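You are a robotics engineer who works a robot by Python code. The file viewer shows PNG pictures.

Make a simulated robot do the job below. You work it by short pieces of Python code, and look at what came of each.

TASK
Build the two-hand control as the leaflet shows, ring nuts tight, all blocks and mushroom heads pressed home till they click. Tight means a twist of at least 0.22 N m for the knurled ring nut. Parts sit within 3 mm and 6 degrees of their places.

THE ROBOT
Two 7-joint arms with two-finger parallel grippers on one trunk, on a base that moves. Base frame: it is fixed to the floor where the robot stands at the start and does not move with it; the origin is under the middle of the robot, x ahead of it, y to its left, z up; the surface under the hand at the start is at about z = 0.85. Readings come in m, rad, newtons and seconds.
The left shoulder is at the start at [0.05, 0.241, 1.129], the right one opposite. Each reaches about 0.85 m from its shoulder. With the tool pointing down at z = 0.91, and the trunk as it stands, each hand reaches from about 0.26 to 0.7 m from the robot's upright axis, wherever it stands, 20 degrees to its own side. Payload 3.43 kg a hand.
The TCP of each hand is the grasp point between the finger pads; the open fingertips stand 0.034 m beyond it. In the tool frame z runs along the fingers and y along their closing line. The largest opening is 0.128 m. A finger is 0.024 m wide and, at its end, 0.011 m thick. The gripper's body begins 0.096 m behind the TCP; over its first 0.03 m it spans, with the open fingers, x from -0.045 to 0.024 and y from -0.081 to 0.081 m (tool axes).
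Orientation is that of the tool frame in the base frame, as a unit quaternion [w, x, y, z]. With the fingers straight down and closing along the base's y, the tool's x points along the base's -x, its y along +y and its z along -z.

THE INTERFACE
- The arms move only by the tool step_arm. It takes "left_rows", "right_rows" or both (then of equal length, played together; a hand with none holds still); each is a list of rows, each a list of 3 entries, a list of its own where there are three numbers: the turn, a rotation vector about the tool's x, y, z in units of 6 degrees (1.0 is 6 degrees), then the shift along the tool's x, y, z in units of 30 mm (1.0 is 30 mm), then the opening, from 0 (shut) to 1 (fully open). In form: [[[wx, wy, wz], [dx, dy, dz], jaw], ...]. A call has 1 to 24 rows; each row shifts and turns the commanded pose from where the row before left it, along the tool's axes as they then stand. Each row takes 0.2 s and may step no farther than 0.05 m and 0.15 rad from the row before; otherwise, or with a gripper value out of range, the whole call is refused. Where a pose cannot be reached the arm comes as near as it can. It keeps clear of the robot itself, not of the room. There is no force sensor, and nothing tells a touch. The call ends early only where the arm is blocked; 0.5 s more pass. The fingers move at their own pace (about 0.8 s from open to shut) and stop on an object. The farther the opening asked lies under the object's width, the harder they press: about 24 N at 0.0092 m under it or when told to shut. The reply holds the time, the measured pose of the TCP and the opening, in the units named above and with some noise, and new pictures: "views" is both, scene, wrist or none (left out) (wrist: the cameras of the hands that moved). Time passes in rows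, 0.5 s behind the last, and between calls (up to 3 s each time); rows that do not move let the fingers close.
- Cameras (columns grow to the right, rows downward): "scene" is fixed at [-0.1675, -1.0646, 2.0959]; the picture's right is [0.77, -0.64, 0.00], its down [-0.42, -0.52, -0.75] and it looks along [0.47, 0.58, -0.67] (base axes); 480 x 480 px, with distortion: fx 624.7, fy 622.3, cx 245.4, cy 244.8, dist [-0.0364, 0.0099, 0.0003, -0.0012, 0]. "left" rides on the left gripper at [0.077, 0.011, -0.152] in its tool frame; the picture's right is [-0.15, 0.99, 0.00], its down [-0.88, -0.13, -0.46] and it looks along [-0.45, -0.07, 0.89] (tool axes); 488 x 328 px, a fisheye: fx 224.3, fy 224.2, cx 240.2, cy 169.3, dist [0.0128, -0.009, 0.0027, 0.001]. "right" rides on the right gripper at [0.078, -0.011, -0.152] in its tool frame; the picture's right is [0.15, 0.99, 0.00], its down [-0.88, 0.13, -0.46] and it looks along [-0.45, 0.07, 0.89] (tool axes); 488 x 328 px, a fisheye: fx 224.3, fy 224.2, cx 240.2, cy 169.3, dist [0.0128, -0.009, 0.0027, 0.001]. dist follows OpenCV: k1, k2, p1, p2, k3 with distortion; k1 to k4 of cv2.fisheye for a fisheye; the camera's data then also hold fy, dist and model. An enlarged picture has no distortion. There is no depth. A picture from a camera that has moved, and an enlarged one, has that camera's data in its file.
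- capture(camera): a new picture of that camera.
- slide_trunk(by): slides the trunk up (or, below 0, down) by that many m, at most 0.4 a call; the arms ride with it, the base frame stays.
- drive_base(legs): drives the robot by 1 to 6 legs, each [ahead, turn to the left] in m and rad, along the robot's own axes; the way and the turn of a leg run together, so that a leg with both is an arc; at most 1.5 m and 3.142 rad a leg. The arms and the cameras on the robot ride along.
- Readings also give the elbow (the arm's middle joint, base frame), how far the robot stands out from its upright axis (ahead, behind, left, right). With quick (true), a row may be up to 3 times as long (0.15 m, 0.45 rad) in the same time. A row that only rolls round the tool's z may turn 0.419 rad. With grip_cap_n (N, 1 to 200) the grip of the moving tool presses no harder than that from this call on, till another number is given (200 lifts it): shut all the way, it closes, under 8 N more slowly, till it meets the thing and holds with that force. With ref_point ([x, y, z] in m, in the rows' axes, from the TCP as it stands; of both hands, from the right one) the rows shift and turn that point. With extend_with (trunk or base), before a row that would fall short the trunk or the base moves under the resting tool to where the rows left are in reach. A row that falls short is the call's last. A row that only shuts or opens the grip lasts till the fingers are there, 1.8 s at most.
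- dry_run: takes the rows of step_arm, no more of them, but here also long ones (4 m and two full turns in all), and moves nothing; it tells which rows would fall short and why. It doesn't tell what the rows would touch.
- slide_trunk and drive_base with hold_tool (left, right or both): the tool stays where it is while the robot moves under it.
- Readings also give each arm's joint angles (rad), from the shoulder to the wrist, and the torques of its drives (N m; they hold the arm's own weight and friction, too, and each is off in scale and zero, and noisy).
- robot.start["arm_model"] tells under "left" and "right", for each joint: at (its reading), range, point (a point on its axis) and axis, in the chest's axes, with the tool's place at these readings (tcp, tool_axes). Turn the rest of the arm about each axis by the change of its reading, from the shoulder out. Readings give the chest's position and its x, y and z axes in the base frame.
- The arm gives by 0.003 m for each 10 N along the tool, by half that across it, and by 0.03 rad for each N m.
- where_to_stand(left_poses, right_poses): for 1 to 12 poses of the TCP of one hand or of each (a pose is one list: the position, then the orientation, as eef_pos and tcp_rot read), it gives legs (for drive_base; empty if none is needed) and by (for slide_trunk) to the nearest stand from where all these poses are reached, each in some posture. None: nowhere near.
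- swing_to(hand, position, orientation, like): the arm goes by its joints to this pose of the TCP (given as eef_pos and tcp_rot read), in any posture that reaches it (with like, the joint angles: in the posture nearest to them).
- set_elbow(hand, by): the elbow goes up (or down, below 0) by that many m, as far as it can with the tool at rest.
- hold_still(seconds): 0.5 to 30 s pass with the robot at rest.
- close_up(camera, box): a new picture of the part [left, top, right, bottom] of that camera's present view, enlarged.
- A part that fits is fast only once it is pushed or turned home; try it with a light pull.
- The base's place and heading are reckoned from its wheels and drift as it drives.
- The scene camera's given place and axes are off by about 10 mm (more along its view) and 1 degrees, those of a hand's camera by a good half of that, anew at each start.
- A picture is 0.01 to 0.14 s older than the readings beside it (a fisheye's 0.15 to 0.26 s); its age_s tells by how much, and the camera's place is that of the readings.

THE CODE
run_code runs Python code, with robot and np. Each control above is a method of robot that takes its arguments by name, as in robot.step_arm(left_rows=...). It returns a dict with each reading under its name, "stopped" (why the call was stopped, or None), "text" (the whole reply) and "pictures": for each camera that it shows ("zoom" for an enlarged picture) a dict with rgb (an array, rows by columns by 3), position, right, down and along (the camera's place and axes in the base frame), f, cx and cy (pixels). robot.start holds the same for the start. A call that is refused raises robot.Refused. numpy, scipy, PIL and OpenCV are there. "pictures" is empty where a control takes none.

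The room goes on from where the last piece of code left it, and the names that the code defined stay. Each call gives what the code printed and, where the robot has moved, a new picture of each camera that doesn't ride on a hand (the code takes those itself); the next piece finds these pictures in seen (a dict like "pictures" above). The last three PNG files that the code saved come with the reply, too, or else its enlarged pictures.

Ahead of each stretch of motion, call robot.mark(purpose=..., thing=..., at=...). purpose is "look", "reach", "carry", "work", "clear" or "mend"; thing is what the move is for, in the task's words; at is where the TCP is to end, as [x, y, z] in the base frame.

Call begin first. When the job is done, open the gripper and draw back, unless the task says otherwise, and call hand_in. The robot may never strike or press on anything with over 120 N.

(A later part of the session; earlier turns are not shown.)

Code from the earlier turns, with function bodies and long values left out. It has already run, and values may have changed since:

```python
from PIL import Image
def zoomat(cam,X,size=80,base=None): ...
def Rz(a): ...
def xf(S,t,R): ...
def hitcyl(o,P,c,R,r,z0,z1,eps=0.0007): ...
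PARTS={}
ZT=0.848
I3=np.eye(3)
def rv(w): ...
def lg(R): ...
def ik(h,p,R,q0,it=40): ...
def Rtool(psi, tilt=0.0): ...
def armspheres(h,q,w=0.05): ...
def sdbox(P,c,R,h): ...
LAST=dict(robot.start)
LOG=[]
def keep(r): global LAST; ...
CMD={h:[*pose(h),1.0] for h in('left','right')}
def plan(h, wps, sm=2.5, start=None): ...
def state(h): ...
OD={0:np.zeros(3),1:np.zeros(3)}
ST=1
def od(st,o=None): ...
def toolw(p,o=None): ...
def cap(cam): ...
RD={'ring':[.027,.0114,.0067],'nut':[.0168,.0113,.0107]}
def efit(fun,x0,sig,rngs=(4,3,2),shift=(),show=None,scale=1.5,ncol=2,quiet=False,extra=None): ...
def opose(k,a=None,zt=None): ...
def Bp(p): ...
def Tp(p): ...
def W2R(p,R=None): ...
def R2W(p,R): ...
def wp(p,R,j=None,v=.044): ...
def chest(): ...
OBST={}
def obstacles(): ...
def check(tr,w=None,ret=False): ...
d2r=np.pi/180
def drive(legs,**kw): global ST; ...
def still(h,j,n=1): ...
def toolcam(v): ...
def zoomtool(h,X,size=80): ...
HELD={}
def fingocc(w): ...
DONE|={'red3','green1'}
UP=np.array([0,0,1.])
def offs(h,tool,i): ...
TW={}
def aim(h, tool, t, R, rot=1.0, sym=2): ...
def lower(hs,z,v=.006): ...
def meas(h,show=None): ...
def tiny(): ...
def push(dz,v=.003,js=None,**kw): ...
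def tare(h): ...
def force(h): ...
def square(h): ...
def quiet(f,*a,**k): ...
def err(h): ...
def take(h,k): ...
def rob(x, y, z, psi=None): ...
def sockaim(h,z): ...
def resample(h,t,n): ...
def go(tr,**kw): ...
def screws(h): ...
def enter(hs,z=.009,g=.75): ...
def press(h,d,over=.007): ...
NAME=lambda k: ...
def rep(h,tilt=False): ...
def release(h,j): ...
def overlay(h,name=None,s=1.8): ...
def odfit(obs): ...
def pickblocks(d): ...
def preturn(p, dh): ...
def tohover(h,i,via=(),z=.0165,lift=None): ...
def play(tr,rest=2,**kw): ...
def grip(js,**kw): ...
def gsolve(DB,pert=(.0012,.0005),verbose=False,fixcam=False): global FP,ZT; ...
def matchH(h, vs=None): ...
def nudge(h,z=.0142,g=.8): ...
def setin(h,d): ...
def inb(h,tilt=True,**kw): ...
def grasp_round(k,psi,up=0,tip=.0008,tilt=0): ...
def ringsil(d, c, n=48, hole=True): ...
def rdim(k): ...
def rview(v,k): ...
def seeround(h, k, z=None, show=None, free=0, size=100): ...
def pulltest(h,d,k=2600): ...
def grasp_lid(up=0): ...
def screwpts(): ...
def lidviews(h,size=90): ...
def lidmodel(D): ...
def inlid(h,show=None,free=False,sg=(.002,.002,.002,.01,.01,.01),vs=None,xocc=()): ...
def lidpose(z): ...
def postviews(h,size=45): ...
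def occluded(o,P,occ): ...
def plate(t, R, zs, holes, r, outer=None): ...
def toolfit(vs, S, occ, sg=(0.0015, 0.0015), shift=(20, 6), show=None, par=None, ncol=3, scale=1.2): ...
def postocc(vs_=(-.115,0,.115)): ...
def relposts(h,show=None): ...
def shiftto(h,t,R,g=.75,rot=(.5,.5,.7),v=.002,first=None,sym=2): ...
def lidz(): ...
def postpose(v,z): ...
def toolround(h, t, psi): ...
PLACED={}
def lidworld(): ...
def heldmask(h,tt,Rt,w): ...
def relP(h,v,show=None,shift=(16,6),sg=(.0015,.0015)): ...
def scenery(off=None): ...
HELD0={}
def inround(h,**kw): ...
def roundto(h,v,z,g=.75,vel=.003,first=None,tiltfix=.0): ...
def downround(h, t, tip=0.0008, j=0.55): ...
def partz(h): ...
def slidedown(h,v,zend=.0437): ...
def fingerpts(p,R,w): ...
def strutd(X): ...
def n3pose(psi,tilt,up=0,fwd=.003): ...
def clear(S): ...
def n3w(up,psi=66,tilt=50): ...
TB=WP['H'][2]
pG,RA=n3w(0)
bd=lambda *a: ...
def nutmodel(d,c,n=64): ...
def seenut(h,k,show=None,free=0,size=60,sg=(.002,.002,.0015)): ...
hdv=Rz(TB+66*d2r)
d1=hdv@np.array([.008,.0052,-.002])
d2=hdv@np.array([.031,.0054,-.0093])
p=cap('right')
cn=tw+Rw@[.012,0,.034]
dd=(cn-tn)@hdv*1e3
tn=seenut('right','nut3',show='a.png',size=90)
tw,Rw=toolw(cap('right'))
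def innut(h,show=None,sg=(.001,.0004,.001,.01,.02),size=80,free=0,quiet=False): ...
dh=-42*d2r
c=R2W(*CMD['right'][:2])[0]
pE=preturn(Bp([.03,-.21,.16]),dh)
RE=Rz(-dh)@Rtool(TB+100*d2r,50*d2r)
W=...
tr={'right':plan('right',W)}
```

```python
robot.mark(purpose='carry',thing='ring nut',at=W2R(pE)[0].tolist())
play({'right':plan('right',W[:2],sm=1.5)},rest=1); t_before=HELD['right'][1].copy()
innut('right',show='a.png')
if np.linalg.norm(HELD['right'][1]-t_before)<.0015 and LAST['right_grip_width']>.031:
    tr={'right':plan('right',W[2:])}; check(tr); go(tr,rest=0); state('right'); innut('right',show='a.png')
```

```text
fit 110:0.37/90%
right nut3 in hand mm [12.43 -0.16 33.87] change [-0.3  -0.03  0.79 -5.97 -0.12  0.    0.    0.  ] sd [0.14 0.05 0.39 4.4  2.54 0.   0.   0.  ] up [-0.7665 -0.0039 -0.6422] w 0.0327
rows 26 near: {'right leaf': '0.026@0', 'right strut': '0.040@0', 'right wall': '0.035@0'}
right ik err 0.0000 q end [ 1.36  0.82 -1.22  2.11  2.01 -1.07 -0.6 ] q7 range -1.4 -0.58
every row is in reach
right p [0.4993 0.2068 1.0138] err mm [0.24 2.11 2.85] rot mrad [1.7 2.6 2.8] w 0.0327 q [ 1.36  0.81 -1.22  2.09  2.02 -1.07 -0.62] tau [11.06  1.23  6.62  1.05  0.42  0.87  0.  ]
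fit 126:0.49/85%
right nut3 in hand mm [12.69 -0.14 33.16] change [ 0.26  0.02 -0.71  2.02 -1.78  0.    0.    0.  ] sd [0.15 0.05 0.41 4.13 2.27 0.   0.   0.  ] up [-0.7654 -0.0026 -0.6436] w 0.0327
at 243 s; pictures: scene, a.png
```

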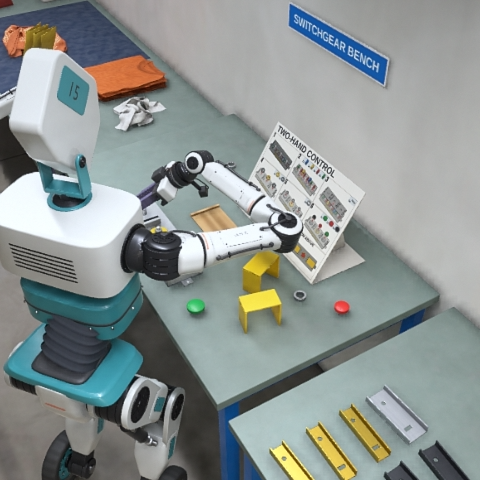

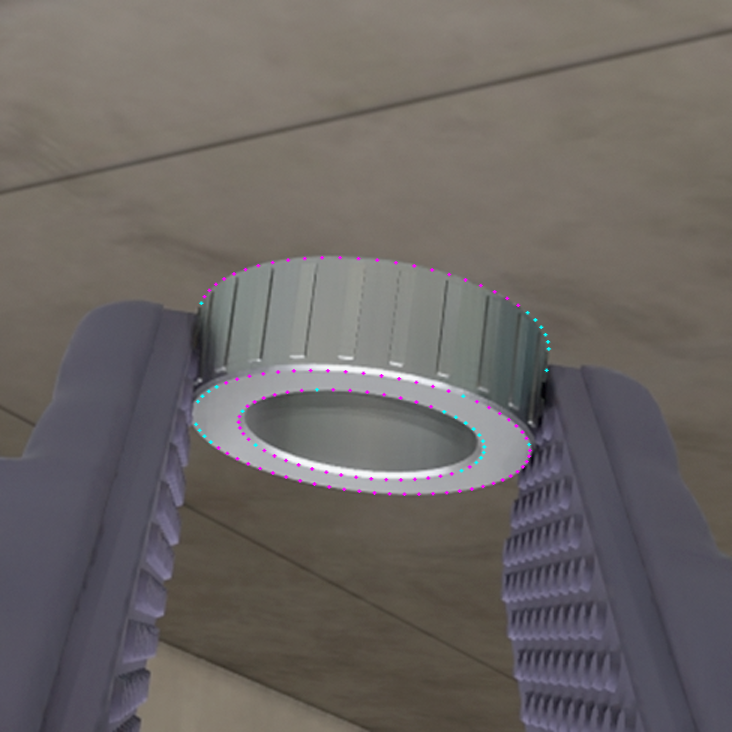

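```python
def worldspheres(h):
    o,Rb=chest(); s=armspheres(h,np.array(LAST[h+'_joint angles']),LAST[h+'_grip_width']); Ro,to=od(ST); s[:,:3]=(s[:,:3]@Rb.T+o)@Ro.T+to; return s
def sweep(dh):
    o=R2W(chest()[0],I3)[0]; ob=obstacles(); best={}
    for a in np.linspace(0,dh,15):
        for h in CMD:
            s=worldspheres(h); s[:,:3]=(s[:,:3]-o)@Rz(a).T+o
            c=clear(np.c_[Tp(s[:,:3]),s[:,3]]); c.update({k:(sdbox(s[:,:3],*b)-s[:,3]).min() for k,b in ob.items()}); c['low']=(s[:,2]-s[:,3]).min()-ZT
            for k,v in c.items(): best[h,k]=min(best.get((h,k),9),v)
    print({'%s %s'%k:round(v,3) for k,v in best.items() if v<.15})
sweep(-44*d2r); print(OBST.keys())
for l in LOG[::25]: print(l.get('robot x, y, heading'),end=' ')
```

```text
{'left leaf': np.float64(0.147), 'left housing': np.float64(0.084), 'left lid': np.float64(0.081), 'left low': np.float64(0.122), 'right leaf': np.float64(0.141), 'right housing': np.float64(0.091), 'right guard1': np.float64(0.085), 'right guard2': np.float64(0.084), 'right lid': np.float64(0.087), 'right low': np.float64(0.131)}
dict_keys(['lid'])
[0.196, 0.0467, 0.457] [0.1983, 0.0441, 0.528] [0.1972, 0.0447, -0.583] [0.1961, 0.0459, -0.198] [0.1961, 0.0459, -0.198] [0.1983, 0.0454, 0.511] [0.1983, 0.0454, 0.511] def odfit(obs):
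at 243 s; pictures: none, as the robot has not moved
```

```python
robot.mark(purpose='reach',thing='grey flat ring',at=W2R(Bp([.16,.14,.16]))[0].tolist())
drive([[0,-42.5*d2r]])
OD[ST]=np.array([-.0005,-.0011,-.004])
keep(robot.hold_still(seconds=.5)) if False else None
for h in CMD: state(h); print(Tp(R2W(*CMD[h][:2])[0]))
Image.fromarray(np.hstack([overlay('left'),overlay('right')])).save('a.png')
```

```text
[0.1936, 0.0452, -0.196] [0.1974, 0.0469, 1.1334] bench [-0.3103 -0.184   0.2825] -1.3
left p [0.711  0.2992 1.0111] err mm [0. 0. 0.] rot mrad [-0. -0. -0.] w 0.0769 q [ 1.81  1.09 -1.52  1.7   1.72 -1.81 -0.62] tau [10.78 -1.58  6.19 -0.4  -0.04 -0.06 -0.05]
[0.1556 0.1457 0.1602]
right p [ 0.5316 -0.0298  1.0124] err mm [0. 0. 0.] rot mrad [ 0. -0. -0.] w 0.0327 q [ 1.36  0.81 -1.22  2.09  2.01 -1.07 -0.62] tau [11.24  1.14  6.13  0.6   0.44  0.83 -0.01]
[ 0.0303 -0.2076  0.1615]
at 246 s; pictures: scene, a.png
```

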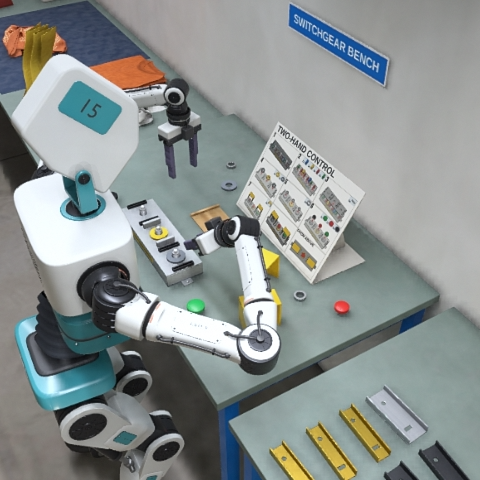

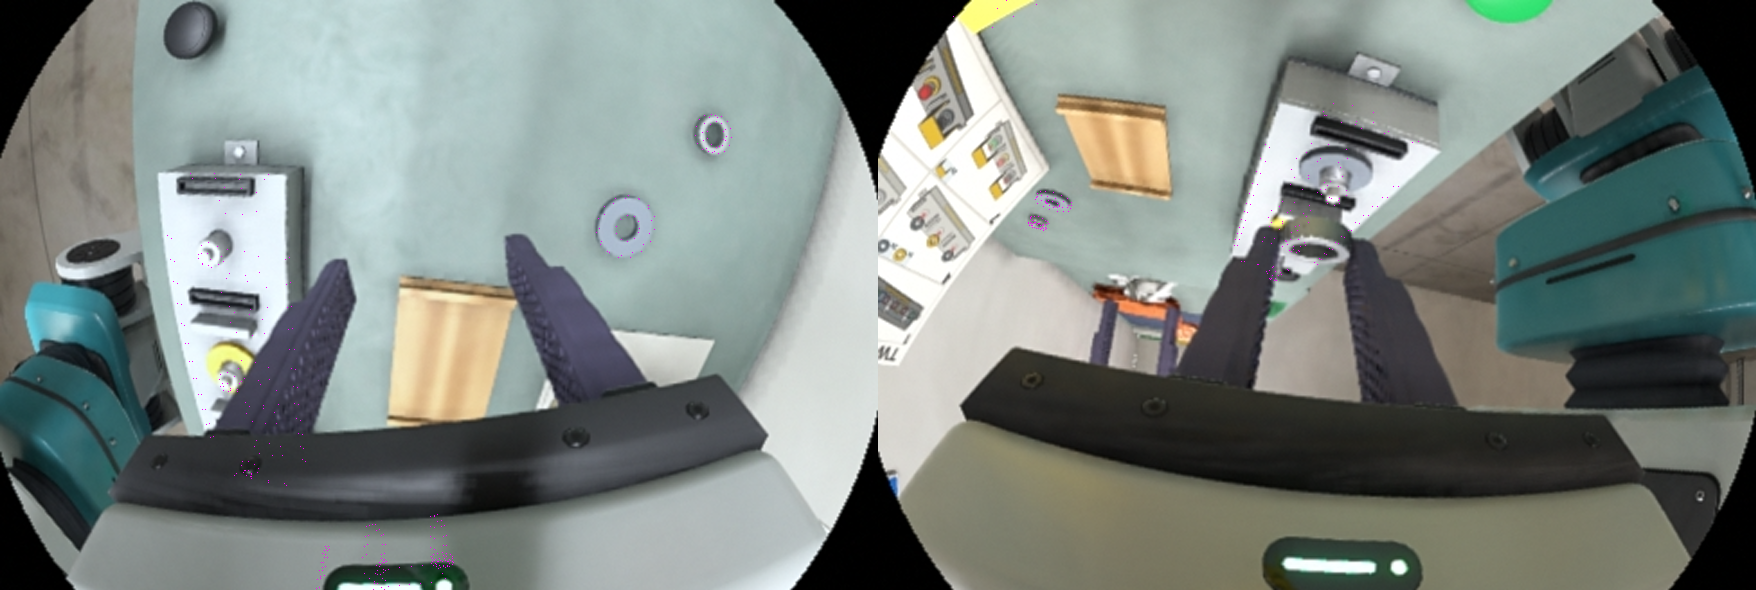

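```python
TW={} if 'TW' not in globals() else TW
relP('left',.115,show='a.png'); tl=toolw(cap('left')); print(Tp(TW['left'][0])-Tp(tl[0]),lg(TW['left'][1]@tl[1].T))
tare('right'); relP('right',-.115,show='b.png'); tr_=toolw(cap('right')); print(Tp(TW['right'][0])-Tp(tr_[0]),lg(TW['right'][1]@tr_[1].T))
t1=seeround('left','gring1',size=70); t2=seenut('left','nut2',size=50)
```

```text
fit 200:0.24/88% 231:0.10/96% 209:0.20/96%
tool fix [ 1.27  0.73  0.98  0.97 -0.11  0.53] sd [0.9  0.81 0.64 0.08 0.14 0.23]
[0.001  0.     0.0005] [0.0013 0.0007 0.001 ]
fit 123:0.17/87% 178:0.21/85% 262:0.21/89%
tool fix [ 1.97 -1.34 -0.87  0.25  1.48  0.3 ] sd [0.63 0.86 0.39 0.08 0.14 0.13]
right nut3 vs post mm [ 27.13 -74.03 130.73] up [ 5. -4.] F [0. 0. 0.]
[-0.      0.0014  0.0002] [ 0.002  -0.0013 -0.0009]
fit 78:0.25/94%
gring1 seen at [ 0.01 -0.6  -2.12  0.    0.    0.  ]
fit 127:0.55/76%
nut2 seen at (bench axes) [-2.94 -1.89  2.26] [0. 0. 0.] sd [0.51 0.05 0.64 0.   0.   0.  ]
at 246 s; pictures: a.png, b.png
```

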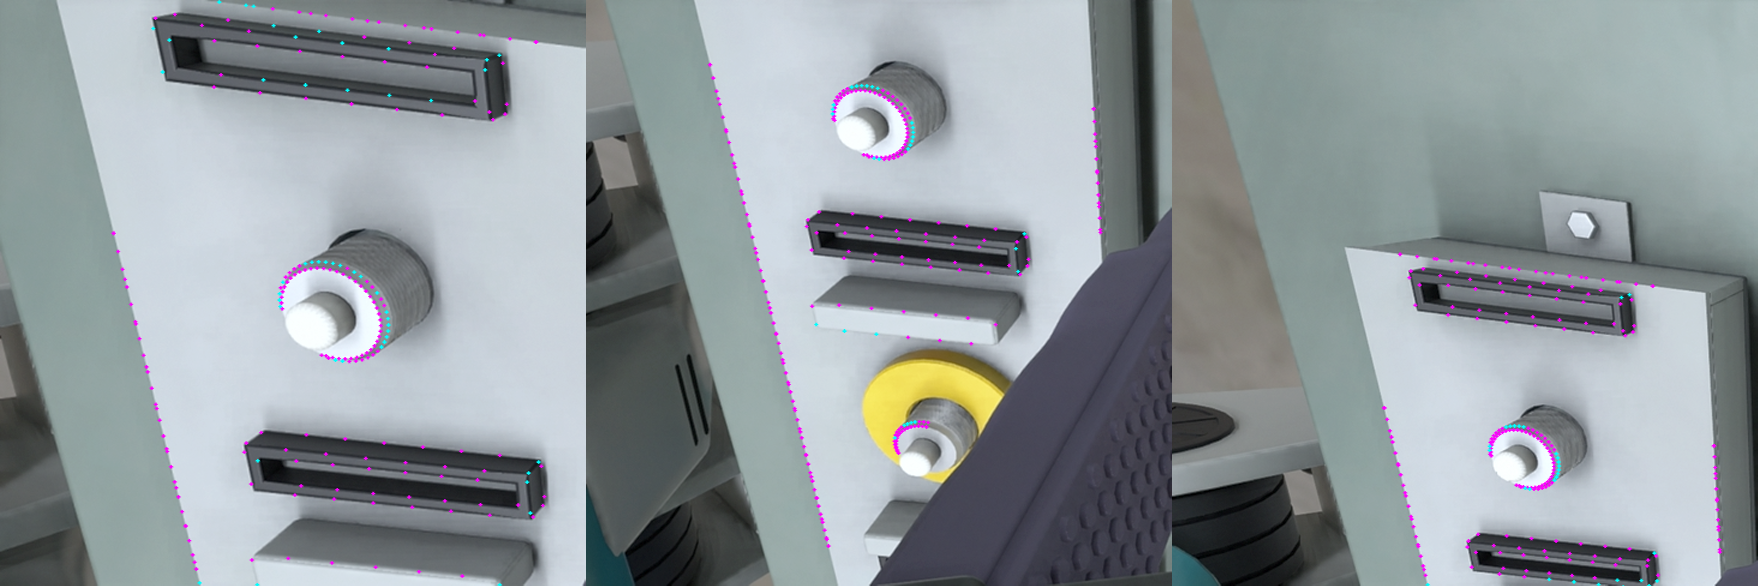

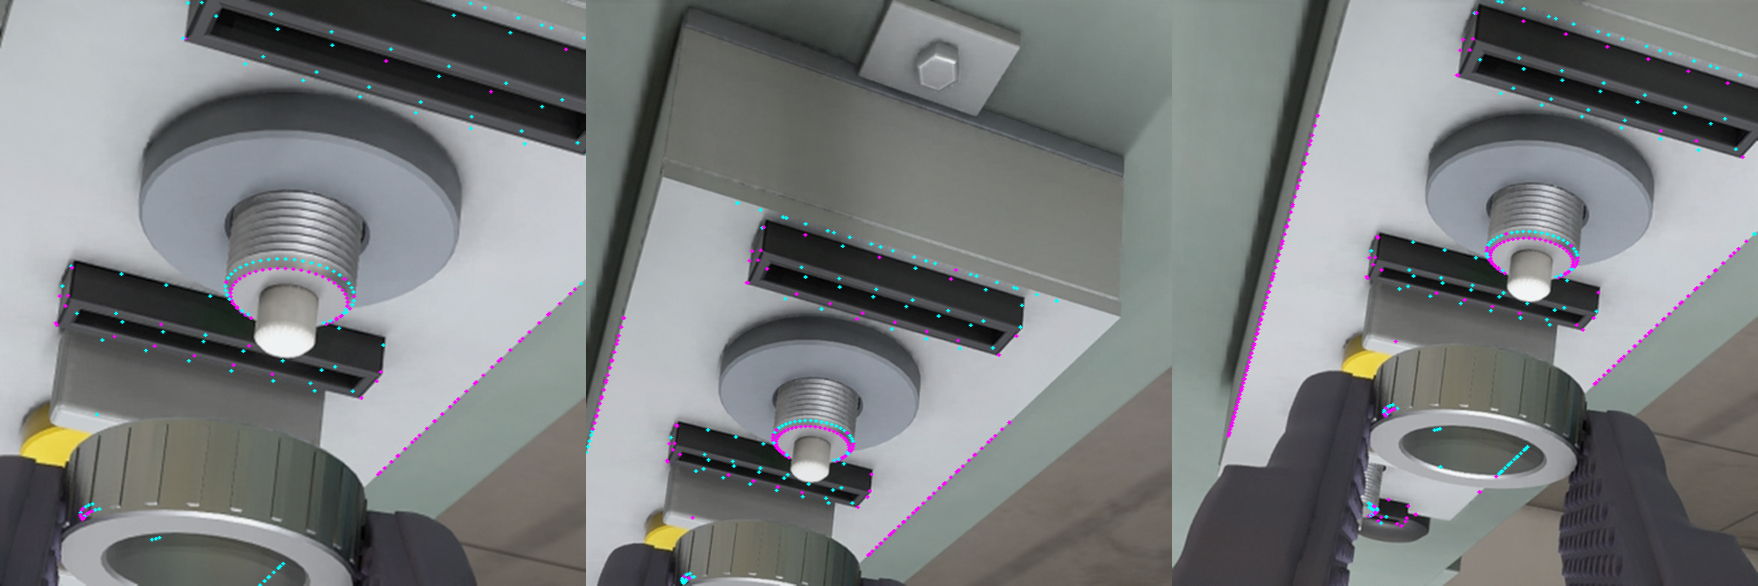

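```python
OD[ST]=OD[ST]+np.array([.0005,.0006,0])
PARTS['gring1']=t1[:2]+np.array([.0005,.0006]) if False else PARTS['gring1']
p,R=grasp_round('gring1',-90,up=.02)
robot.mark(purpose='reach',thing='grey flat ring',at=W2R(grasp_round('gring1',-90)[0])[0].tolist())
tr={'left':plan('left',[wp(p+bd(-.02,0,.04),R,.55),wp(p,R,.55,.02)])}; check(tr)
```

```text
rows 9 near: {}
left ik err 0.0000 q end [ 1.59  0.57 -1.59  0.73  1.59 -1.58 -1.37] q7 range -1.37 -0.65
every row is in reach
at 246 s; pictures: scene
```

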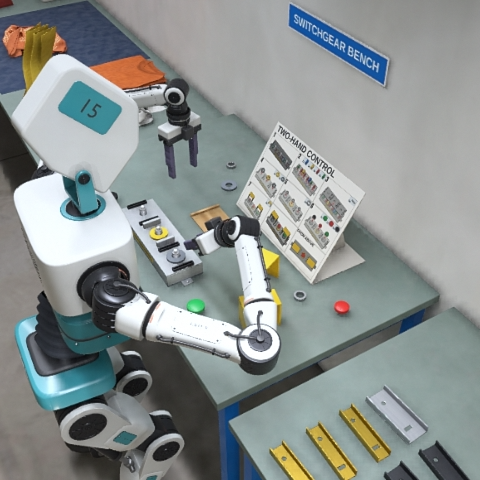

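```python
play(tr); state('left')
t1=seeround('left','gring1',show='a.png'); t2=seenut('left','nut2',size=50,show='b.png')
tw,Rw=toolw(cap('left')); print((t1-(tw+Rw[:,2]*.034))@Rz(TB)*1e3)
```

```text
left p [0.8794 0.282  0.9067] err mm [ 2.24 -1.09  0.98] rot mrad [ 2.1 -0.9  2.2] w 0.0706 q [ 1.6   0.59 -1.59  0.75  1.59 -1.58 -1.36] tau [15.96 -0.61  4.21 -0.12  0.01 -0.1  -0.06]
fit 71:0.36/91%
gring1 seen at [ 0.96 -0.17 -1.07  0.    0.    0.  ]
fit 79:0.42/92%
nut2 seen at (bench axes) [ 0.32 -1.25  1.51] [0. 0. 0.] sd [0.07 0.03 0.26 0.   0.   0.  ]
[ -1.4228   0.6361 -22.8486]
at 248 s; pictures: scene, a.png, b.png
```

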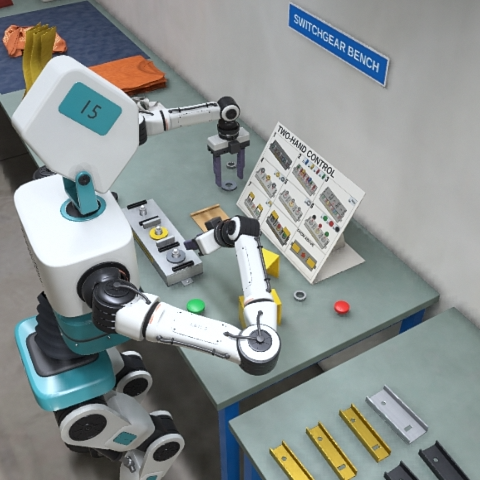

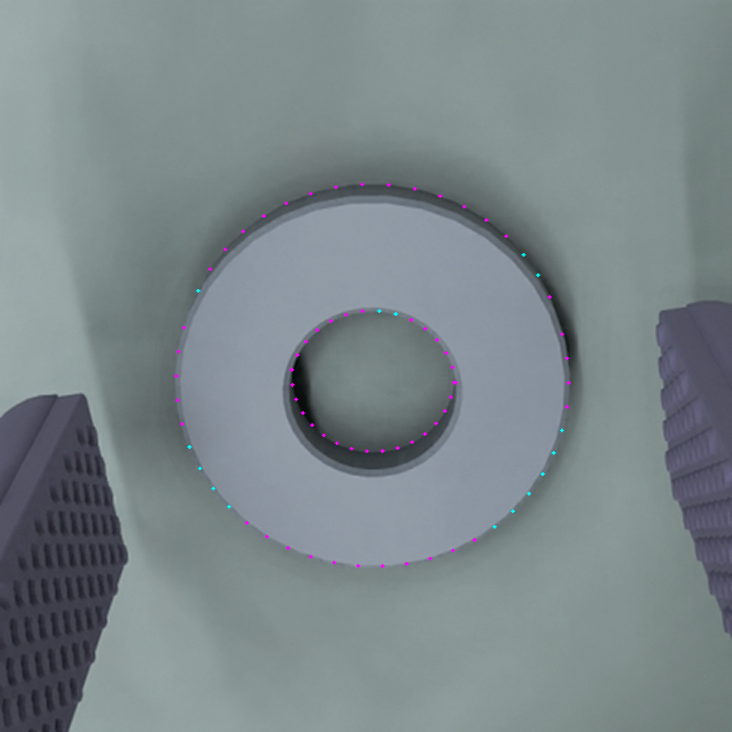

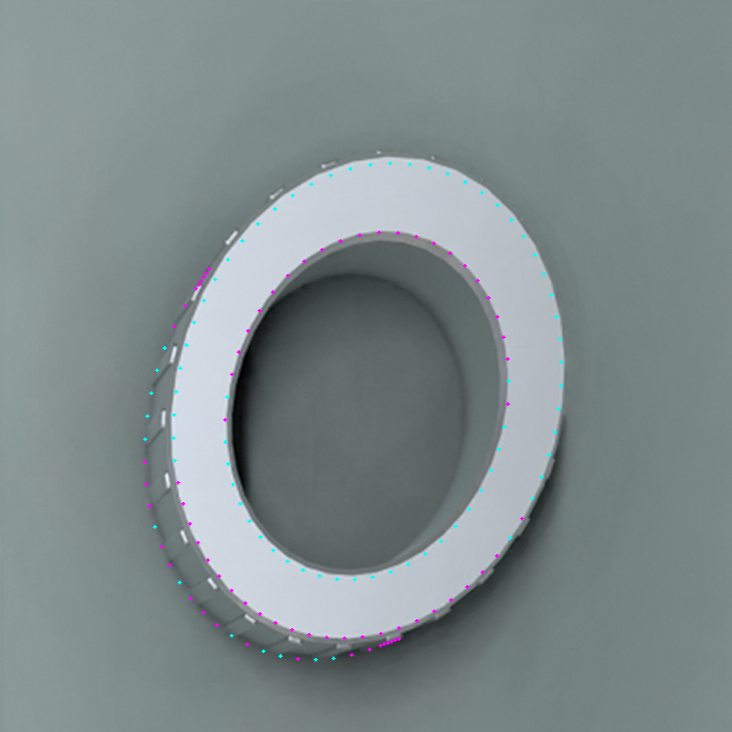

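```python
ZN2=zoomat('left',opose('nut2')[0]+UP*.005,50)
tare('left'); play({'left':downround('left',t1)}); print(force('left'))
t1=seeround('left','gring1'); tw,Rw=toolw(cap('left')); dd=(t1-(tw+Rw[:,2]*.034))@Rz(TB)*1e3; print(dd,(tw+Rw[:,2]*.034)[2]-ZT)
if abs(dd[1])<2.5 and abs(dd[0])<2 and dd[2]>-2.6:
    grip({'left':0},grip_cap_n=200); keep(robot.hold_still(seconds=.5)); PARTS['gring1']=t1[:2]; take('left','gring1')
    HELD0['left']=['gring1',HELD['left'][1],np.diag([-1.,1,-1])]; inround('left',show='a.png')
state('left')
```

```text
[ 0.0213 -0.4402 -0.9478]
fit 67:0.36/86%
gring1 seen at [ 0.99  0.05 -1.57  0.    0.    0.  ]
[-0.2561 -0.4925 -0.7482] -0.0008173490080523038
fit 84:0.28/89%
left gring1 in hand mm [ 0.11 -0.09 33.68] change [ 0.55  0.28  0.51  0.4  11.85  0.    0.    0.  ] up [-0.0118  0.0004 -0.9999] w 0.053
left p [0.8785 0.2835 0.8841] err mm [ 2.71 -0.46 -0.11] rot mrad [ 1.1 -0.2  0.7] w 0.053 q [ 1.56  0.59 -1.59  0.76  1.58 -1.55 -1.36] tau [16.36  0.04  4.29  0.16 -0.03 -0.06 -0.07]
at 252 s; pictures: scene, a.png
```

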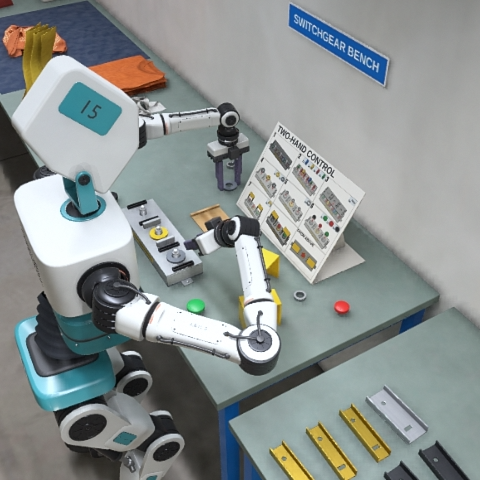

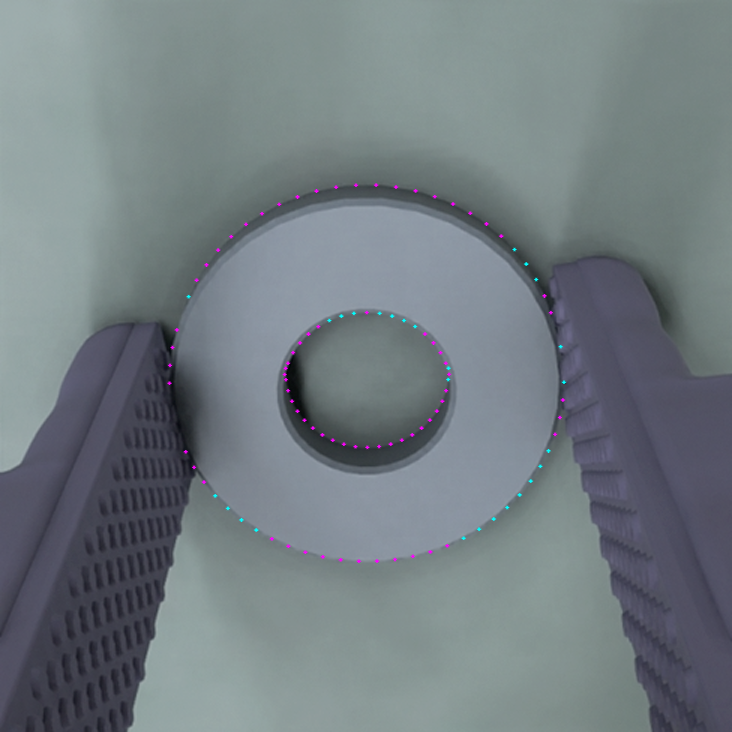

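```python
HELD['left'][2]=HELD0['left'][2].copy()
p,R=toolround('left',Bp([0,.115,.078]),-90); c=R2W(*CMD['left'][:2])[0]
robot.mark(purpose='carry',thing='grey flat ring',at=W2R(p-UP*.034)[0].tolist())
tr={'left':plan('left',[wp(c+bd(-.008,0,.03),None,None,.025),wp(p+bd(.10,.012,.022),R),wp(p+bd(.015,0,.015),R,None,.03),wp(p,R,None,.012)])}; check(tr); play(tr)
tare('left'); inround('left'); relP('left',.115,show='a.png'); state('left')
```

```text
rows 14 near: {'left housing': '0.033@13', 'left lid': '0.029@13'}
left ik err 0.0000 q end [ 1.75  1.4  -1.49  2.36  1.78 -1.73 -0.56] q7 range -1.36 -0.56
every row is in reach
fit 93:0.14/95%
left gring1 in hand mm [-0.15 -0.04 33.69] change [-0.25  0.04  0.01 -0.06 -1.15  0.    0.    0.  ] up [ 0.0011 -0.0001 -1.    ] w 0.053
fit 31:0.43/70% 75:0.21/96% 90:0.37/82%
tool fix [-0.65  0.35 -0.04  0.77 -0.56 -0.59] sd [1.19 1.26 0.66 0.05 0.05 0.12]
left gring1 vs post mm [ 1.24 -0.85 78.76] up [-1.  1.] F [0. 0. 0.]
left p [0.5524 0.2925 0.964 ] err mm [ 0.27 -0.26  1.37] rot mrad [ 1.1 -1.3  2.1] w 0.053 q [ 1.7   1.42 -1.44  2.38  1.77 -1.74 -0.55] tau [ 6.36 -1.43  4.85 -1.09  0.02 -0.12 -0.08]
at 255 s; pictures: scene, a.png
```

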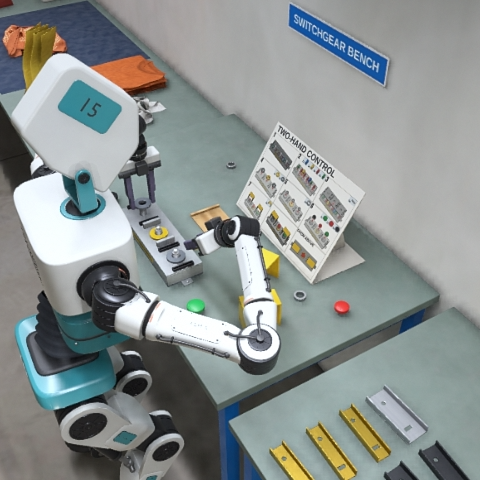

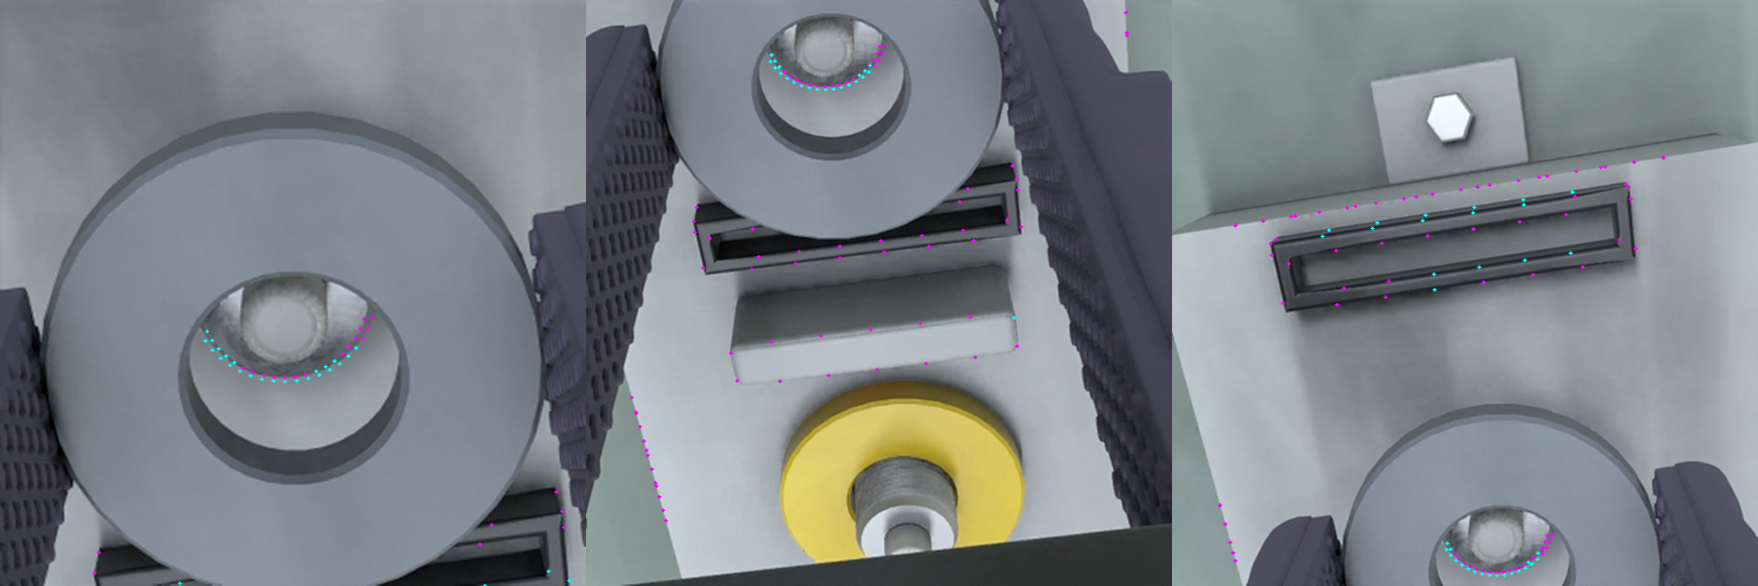

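```python
play({'left':roundto('left',.115,.0662)}); d=relP('left',.115,show='a.png')
if np.hypot(*d[:2])<.0009:
    ok=slidedown('left',.115); print(ok); relP('left',.115,show='a.png')
```

```text
fit 53:0.42/83% 85:0.17/96% 89:0.20/88%
tool fix [ 1.21 -1.05  0.92 -0.56 -1.87  0.37] sd [1.06 1.2  0.65 0.03 0.04 0.1 ]
left gring1 vs post mm [-1.01 -1.12 65.67] up [-3. -2.] F [ 0.1 -0.2  0.8]
at 257 s; pictures: scene, a.png
```

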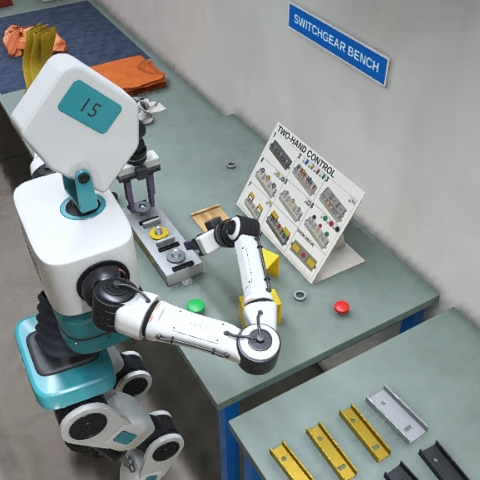

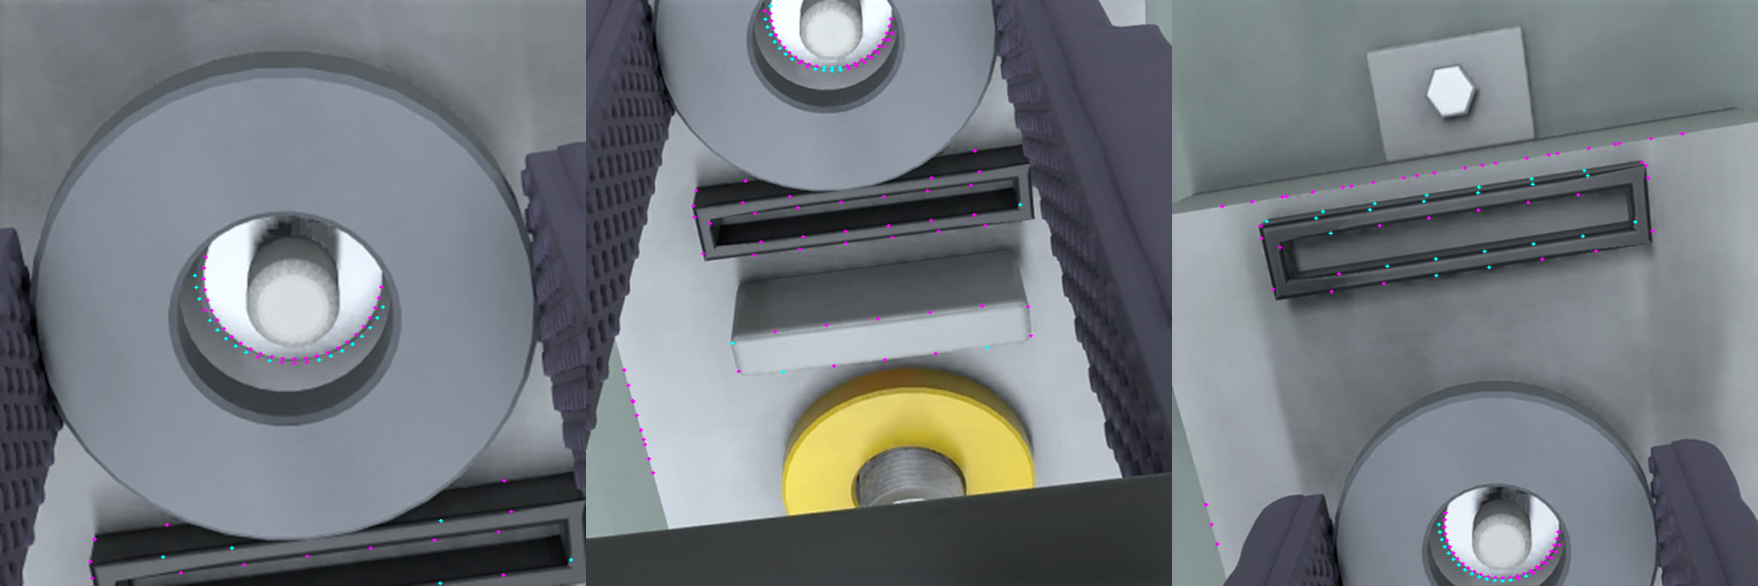

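```python
ok=slidedown('left',.115,zend=.0440); print(ok); relP('left',.115,show='a.png'); state('left')
```

```text
[0.0449 0.098  0.7752] [  1.4527 114.4089  57.7902]
[  0.5426 115.2307  43.061 ] [-0.1744  0.0695  3.3479]
True
fit 73:0.35/94% 84:0.17/95% 90:0.19/86%
tool fix [-0.71 -0.81  0.5   0.16 -0.57  0.77] sd [0.9  1.23 0.73 0.04 0.04 0.08]
left gring1 vs post mm [ 0.79 -0.31 43.83] up [-1.  0.] F [-0.2  0.1  3.3]
left p [0.5527 0.2931 0.9277] err mm [ 0.54 -1.07  0.29] rot mrad [ 1.2 -0.7  1.6] w 0.053 q [ 1.61  1.44 -1.49  2.4   1.66 -1.65 -0.56] tau [ 5.48 -0.28  4.3  -0.16 -0.07  0.04 -0.07]
at 260 s; pictures: scene, a.png
```

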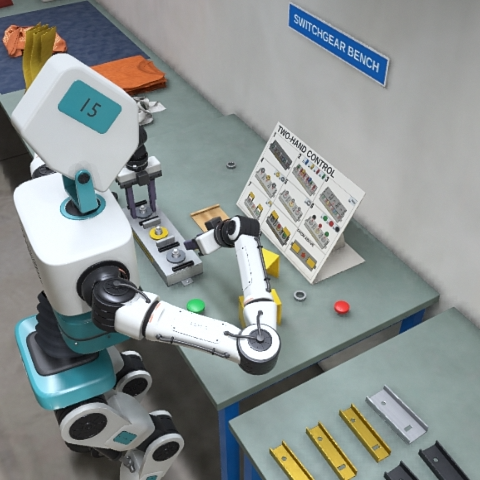

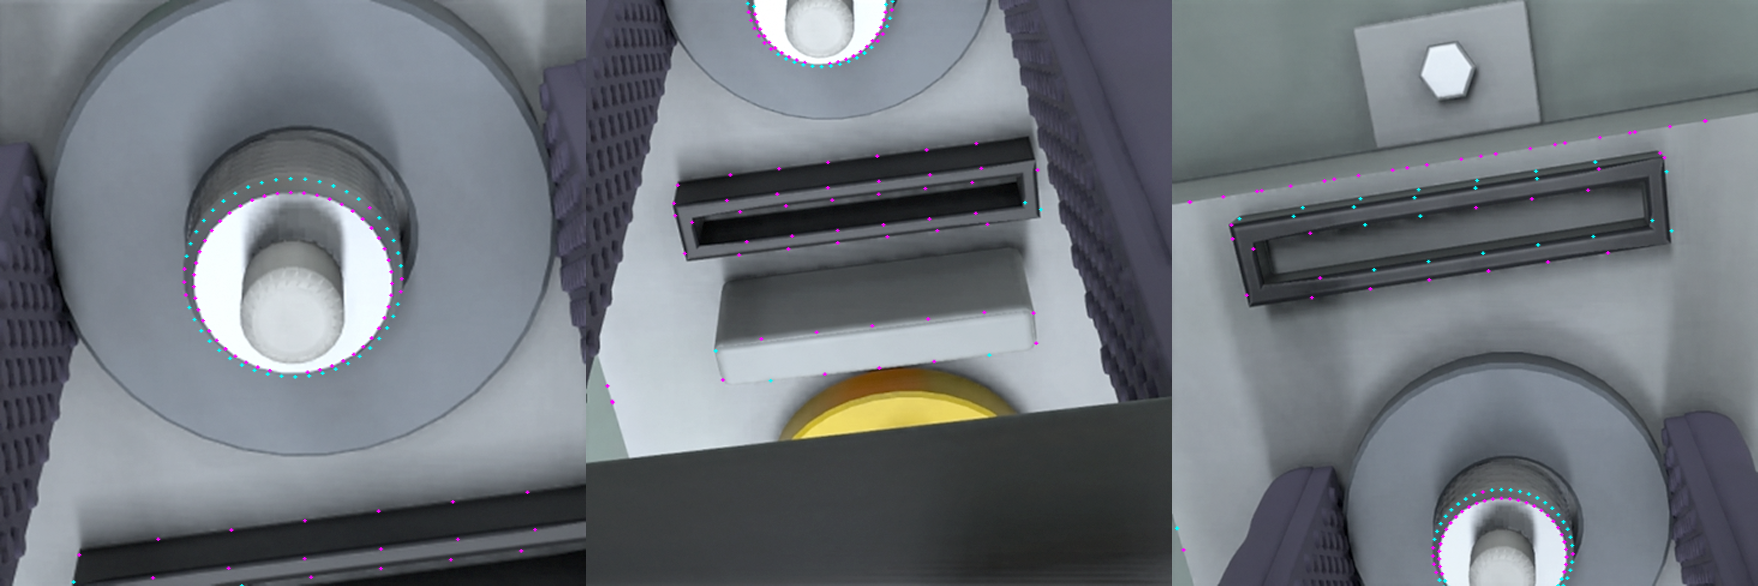

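```python
PLACED[(.115,'ring')]=.0437
OBST.pop('lid',None)
o,Rb=chest()
def iktest(h,p,R,q0=None):
    a,b=W2R(p,R); q,e=ik(h,Rb.T@(a-o),Rb.T@b,np.array(LAST[h+'_joint angles']) if q0 is None else q0); return q.round(2),round(e,4)
for v in(0,.115):
  for psi in(70,80,90,100,110):
    p,R=toolround('right',Bp([0,v,.06]),psi); print(v,psi,iktest('right',p,R))
print([np.round(j['range'],2) for j in robot.start['arm_model']['right']['joints']] if 'joints' in robot.start['arm_model']['right'] else robot.start['arm_model']['right'])
def nutgrasp(t,psi,tilt,up=0,back=.003,tip=.001):
    R=Rtool(TB+psi*d2r,tilt*d2r); hd=Rz(TB+psi*d2r)[:,0]; corner=np.array([t[0],t[1],ZT+tip])-hd*back
    return corner-R@np.array([.012,0,.034+up]),R
for psi in(18,0,-15,-30):
  for tl in(16,20,24):
    print(psi,tl,iktest('left',*nutgrasp(t2,psi,tl)))
```

```text
0 70 (array([ 1.32,  0.16, -1.54,  2.18,  0.73, -1.08,  0.86]), np.float64(0.0))
0 80 (array([ 1.36,  0.22, -1.55,  2.12,  0.93, -0.89,  0.6 ]), np.float64(0.0))
0 90 (array([ 1.39,  0.25, -1.56,  2.03,  1.22, -0.76,  0.23]), np.float64(0.0))
0 100 (array([ 1.37,  0.25, -1.51,  1.91,  1.53, -0.78, -0.19]), np.float64(0.0))
0 110 (array([ 1.32,  0.2 , -1.44,  1.77,  1.75, -0.91, -0.54]), np.float64(0.0))
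0.115 70 (array([ 1.35, -0.21, -1.57,  1.79,  0.73, -1.04,  0.88]), np.float64(0.0))
0.115 80 (array([ 1.39, -0.15, -1.58,  1.75,  0.93, -0.86,  0.63]), np.float64(0.0))
0.115 90 (array([ 1.42, -0.12, -1.58,  1.67,  1.22, -0.74,  0.27]), np.float64(0.0))
0.115 100 (array([ 1.38, -0.13, -1.53,  1.55,  1.51, -0.76, -0.17]), np.float64(0.0))
0.115 110 (array([ 1.34, -0.17, -1.46,  1.4 ,  1.73, -0.89, -0.55]), np.float64(0.0))
{'at': [2.22006, 0.71471, -1.36659, 1.80903, 2.25706, -2.00992, 1.30882], 'range': [[-1.15192, 2.96706], [-0.40143, 2.56563], [-2.56563, 2.56563], [0.03491, 2.51327], [-2.86234, 2.86234], [-2.00713, 2.00713], [-3.00197, 3.00197]], 'point': [[0.05, -0.1768, 0.0], [0.05, -0.2412, 0.0], [0.106, -0.3021, 0.0425], [0.2443, -0.4295, 0.1525], [0.2804, -0.3549, 0.2049], [0.3285, -0.1767, 0.2919], [0.3285, -0.1767, 0.2369]], 'axis': [[0.0, -1.0, 0.0], [0.6046, 0.0, -0.7966], [0.6017, -0.6554, 0.4566], [-0.6979, -0.1532, 0.6996], [0.2355, 0.8734, 0.4262], [0.9655, -0.2605, 0.0004], [0.0006, 0.001, -1.0]], 'slides': [False, False, False, False, False, False, False], 'tcp': [0.3286, -0.1765, 0.0559], 'tool_axes': [[-1.0, 0.0016, -0.0006], [0.0016, 1.0, 0.001], [0.0006, 0.001, -1.0]]}
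18 16 (array([ 1.52,  0.54, -1.5 ,  0.4 ,  1.45, -1.27,  0.22]), np.float64(0.0))
18 20 (array([ 1.5 ,  0.68, -1.51,  0.69,  1.4 , -1.21,  0.38]), np.float64(0.0))
18 24 (array([ 1.49,  0.77, -1.52,  0.87,  1.33, -1.15,  0.5 ]), np.float64(0.0))
0 16 (array([ 1.52,  0.52, -1.48,  0.3 ,  1.55, -1.27, -0.19]), np.float64(0.0))
0 20 (array([ 1.5 ,  0.7 , -1.49,  0.63,  1.52, -1.19, -0.03]), np.float64(0.0))
0 24 (array([ 1.48,  0.8 , -1.5 ,  0.82,  1.5 , -1.11,  0.06]), np.float64(0.0))
-15 16 (array([ 1.53,  0.46, -1.46,  0.13,  1.63, -1.3 , -0.58]), np.float64(0.0046))
-15 20 (array([ 1.5 ,  0.65, -1.47,  0.47,  1.64, -1.23, -0.43]), np.float64(0.0))
-15 24 (array([ 1.48,  0.77, -1.47,  0.68,  1.64, -1.14, -0.35]), np.float64(0.0))
-30 16 (array([ 1.53,  0.44, -1.47,  0.03,  1.71, -1.35, -0.92]), np.float64(0.0181))
-30 20 (array([ 1.52,  0.48, -1.44,  0.08,  1.74, -1.31, -0.93]), np.float64(0.0056))
-30 24 (array([ 1.49,  0.63, -1.44,  0.34,  1.78, -1.24, -0.84]), np.float64(0.0))
at 260 s; pictures: none, as the robot has not moved
```

```python
_heldmask=heldmask
def tube(t,R,ro,ri,hh):
    thr=plate(t,R,(0,hh),[(0,0)],ri)
    def f(o,P): return hitcyl(o,P,t,R,ro,-.0004,hh+.0004)&thr(o,P)
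    return f
def heldmask(h,tt,Rt,w):
    if HELD.get(h) and 'nut' in HELD[h][0]:
        k,t0,R0=HELD[h]; ro,ri,hh=RD['nut']
        return [('b',tt+Rt@a[1],Rt,np.array(a[3])+.0008) for a in fingocc(w)]+[tube(tt+Rt@t0,Rt@R0,ro+.0008,ri-.0006,hh)]
    return _heldmask(h,tt,Rt,w)
PARTS['nut2']=t2[:2].copy()
HELD['right'][2]=HELD0['right'][2].copy(); HELD['right'][1]=np.array([.0127,-.00014,.0332])
c=R2W(*CMD['left'][:2])[0]
pL,RL=nutgrasp(t2,0,20,up=.022); pR,RR=toolround('right',Bp([0,0,.080]),95)
robot.mark(purpose='clear',thing='grey flat ring',at=W2R(c+UP*.05)[0].tolist())
grip({'left':.5}); HELD['left']=None
trL=plan('left',[wp(c+UP*.045,None,.5,.025),wp(c+bd(.06,.03,.075),Rtool(TB-80*d2r,2*d2r),.5),wp(pL-RL[:,2]*.04,RL,.4),wp(pL,RL,.4,.02)])
trR=still('right',0,4)+plan('right',[wp(pR+bd(0,-.015,.025),RR,None,.03),wp(pR,RR,None,.012)])
tr={'left':trL,'right':trR}; check(tr)
```

```text
rows 19 near: {'left housing': '0.002@0', 'right housing': '0.041@14'}
left ik err 0.0000 q end [ 1.52  0.75 -1.47  0.73  1.49 -1.24  0.02] q7 range -0.57 0.06
right ik err 0.0000 q end [ 1.41  0.25 -1.5   1.98  1.42 -0.79  0.02] q7 range -0.62 0.02
every row is in reach
at 261 s; pictures: scene
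```

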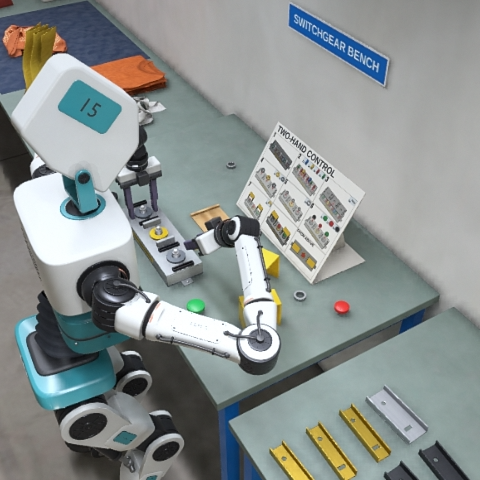

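```python
robot.mark(purpose='carry',thing='ring nut',at=W2R(pR)[0].tolist())
play(tr); state('left'); state('right'); tare('right'); tare('left')
innut('right'); relP('right',0,show='a.png'); t2=seenut('left','nut2',show='b.png',size=80)
tw,Rw=toolw(cap('left')); cn=tw+Rw@[.012,0,.034]; print((cn-t2)@Rz(TB)*1e3, cn[2]-ZT)
```

```text
left p [0.9426 0.3734 0.9079] err mm [-3.85  0.44 -0.81] rot mrad [1.  2.5 3.5] w 0.0519 q [ 1.53  0.77 -1.49  0.76  1.5  -1.24  0.04] tau [15.06  0.23  4.47  0.66 -0.03  0.38 -0.08]
right p [0.5326 0.1615 0.9628] err mm [ 0.03 -0.46  0.86] rot mrad [ 4.2 -0.7 -1.6] w 0.0327 q [ 1.39  0.25 -1.48  1.98  1.41 -0.8   0.02] tau [11.82  0.03  7.22  1.45 -0.08  0.92  0.02]
fit 123:0.38/79%
right nut3 in hand mm [12.93 -0.15 32.67] change [ 0.23 -0.01 -0.53 -1.92 -2.46  0.    0.    0.  ] sd [0.14 0.05 0.38 3.87 2.3  0.   0.   0.  ] up [-0.7668 -0.0015 -0.6419] w 0.0327
fit 53:0.53/88% 61:0.41/78% 168:0.24/92%
tool fix [-1.53 -0.28 -1.18  0.82  0.05 -1.16] sd [0.49 0.79 0.35 0.04 0.11 0.06]
right nut3 vs post mm [ 0.97 -0.69 79.96] up [ 1. -5.] F [0. 0. 0.]
fit 40:0.34/87%
nut2 seen at (bench axes) [0.31 1.09 1.29] [0. 0. 0.] sd [0.38 0.1  0.55 0.   0.   0.  ]
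[-14.7987  -1.2383  19.5789] 0.020866106283186858
at 265 s; pictures: scene, a.png, b.png
```

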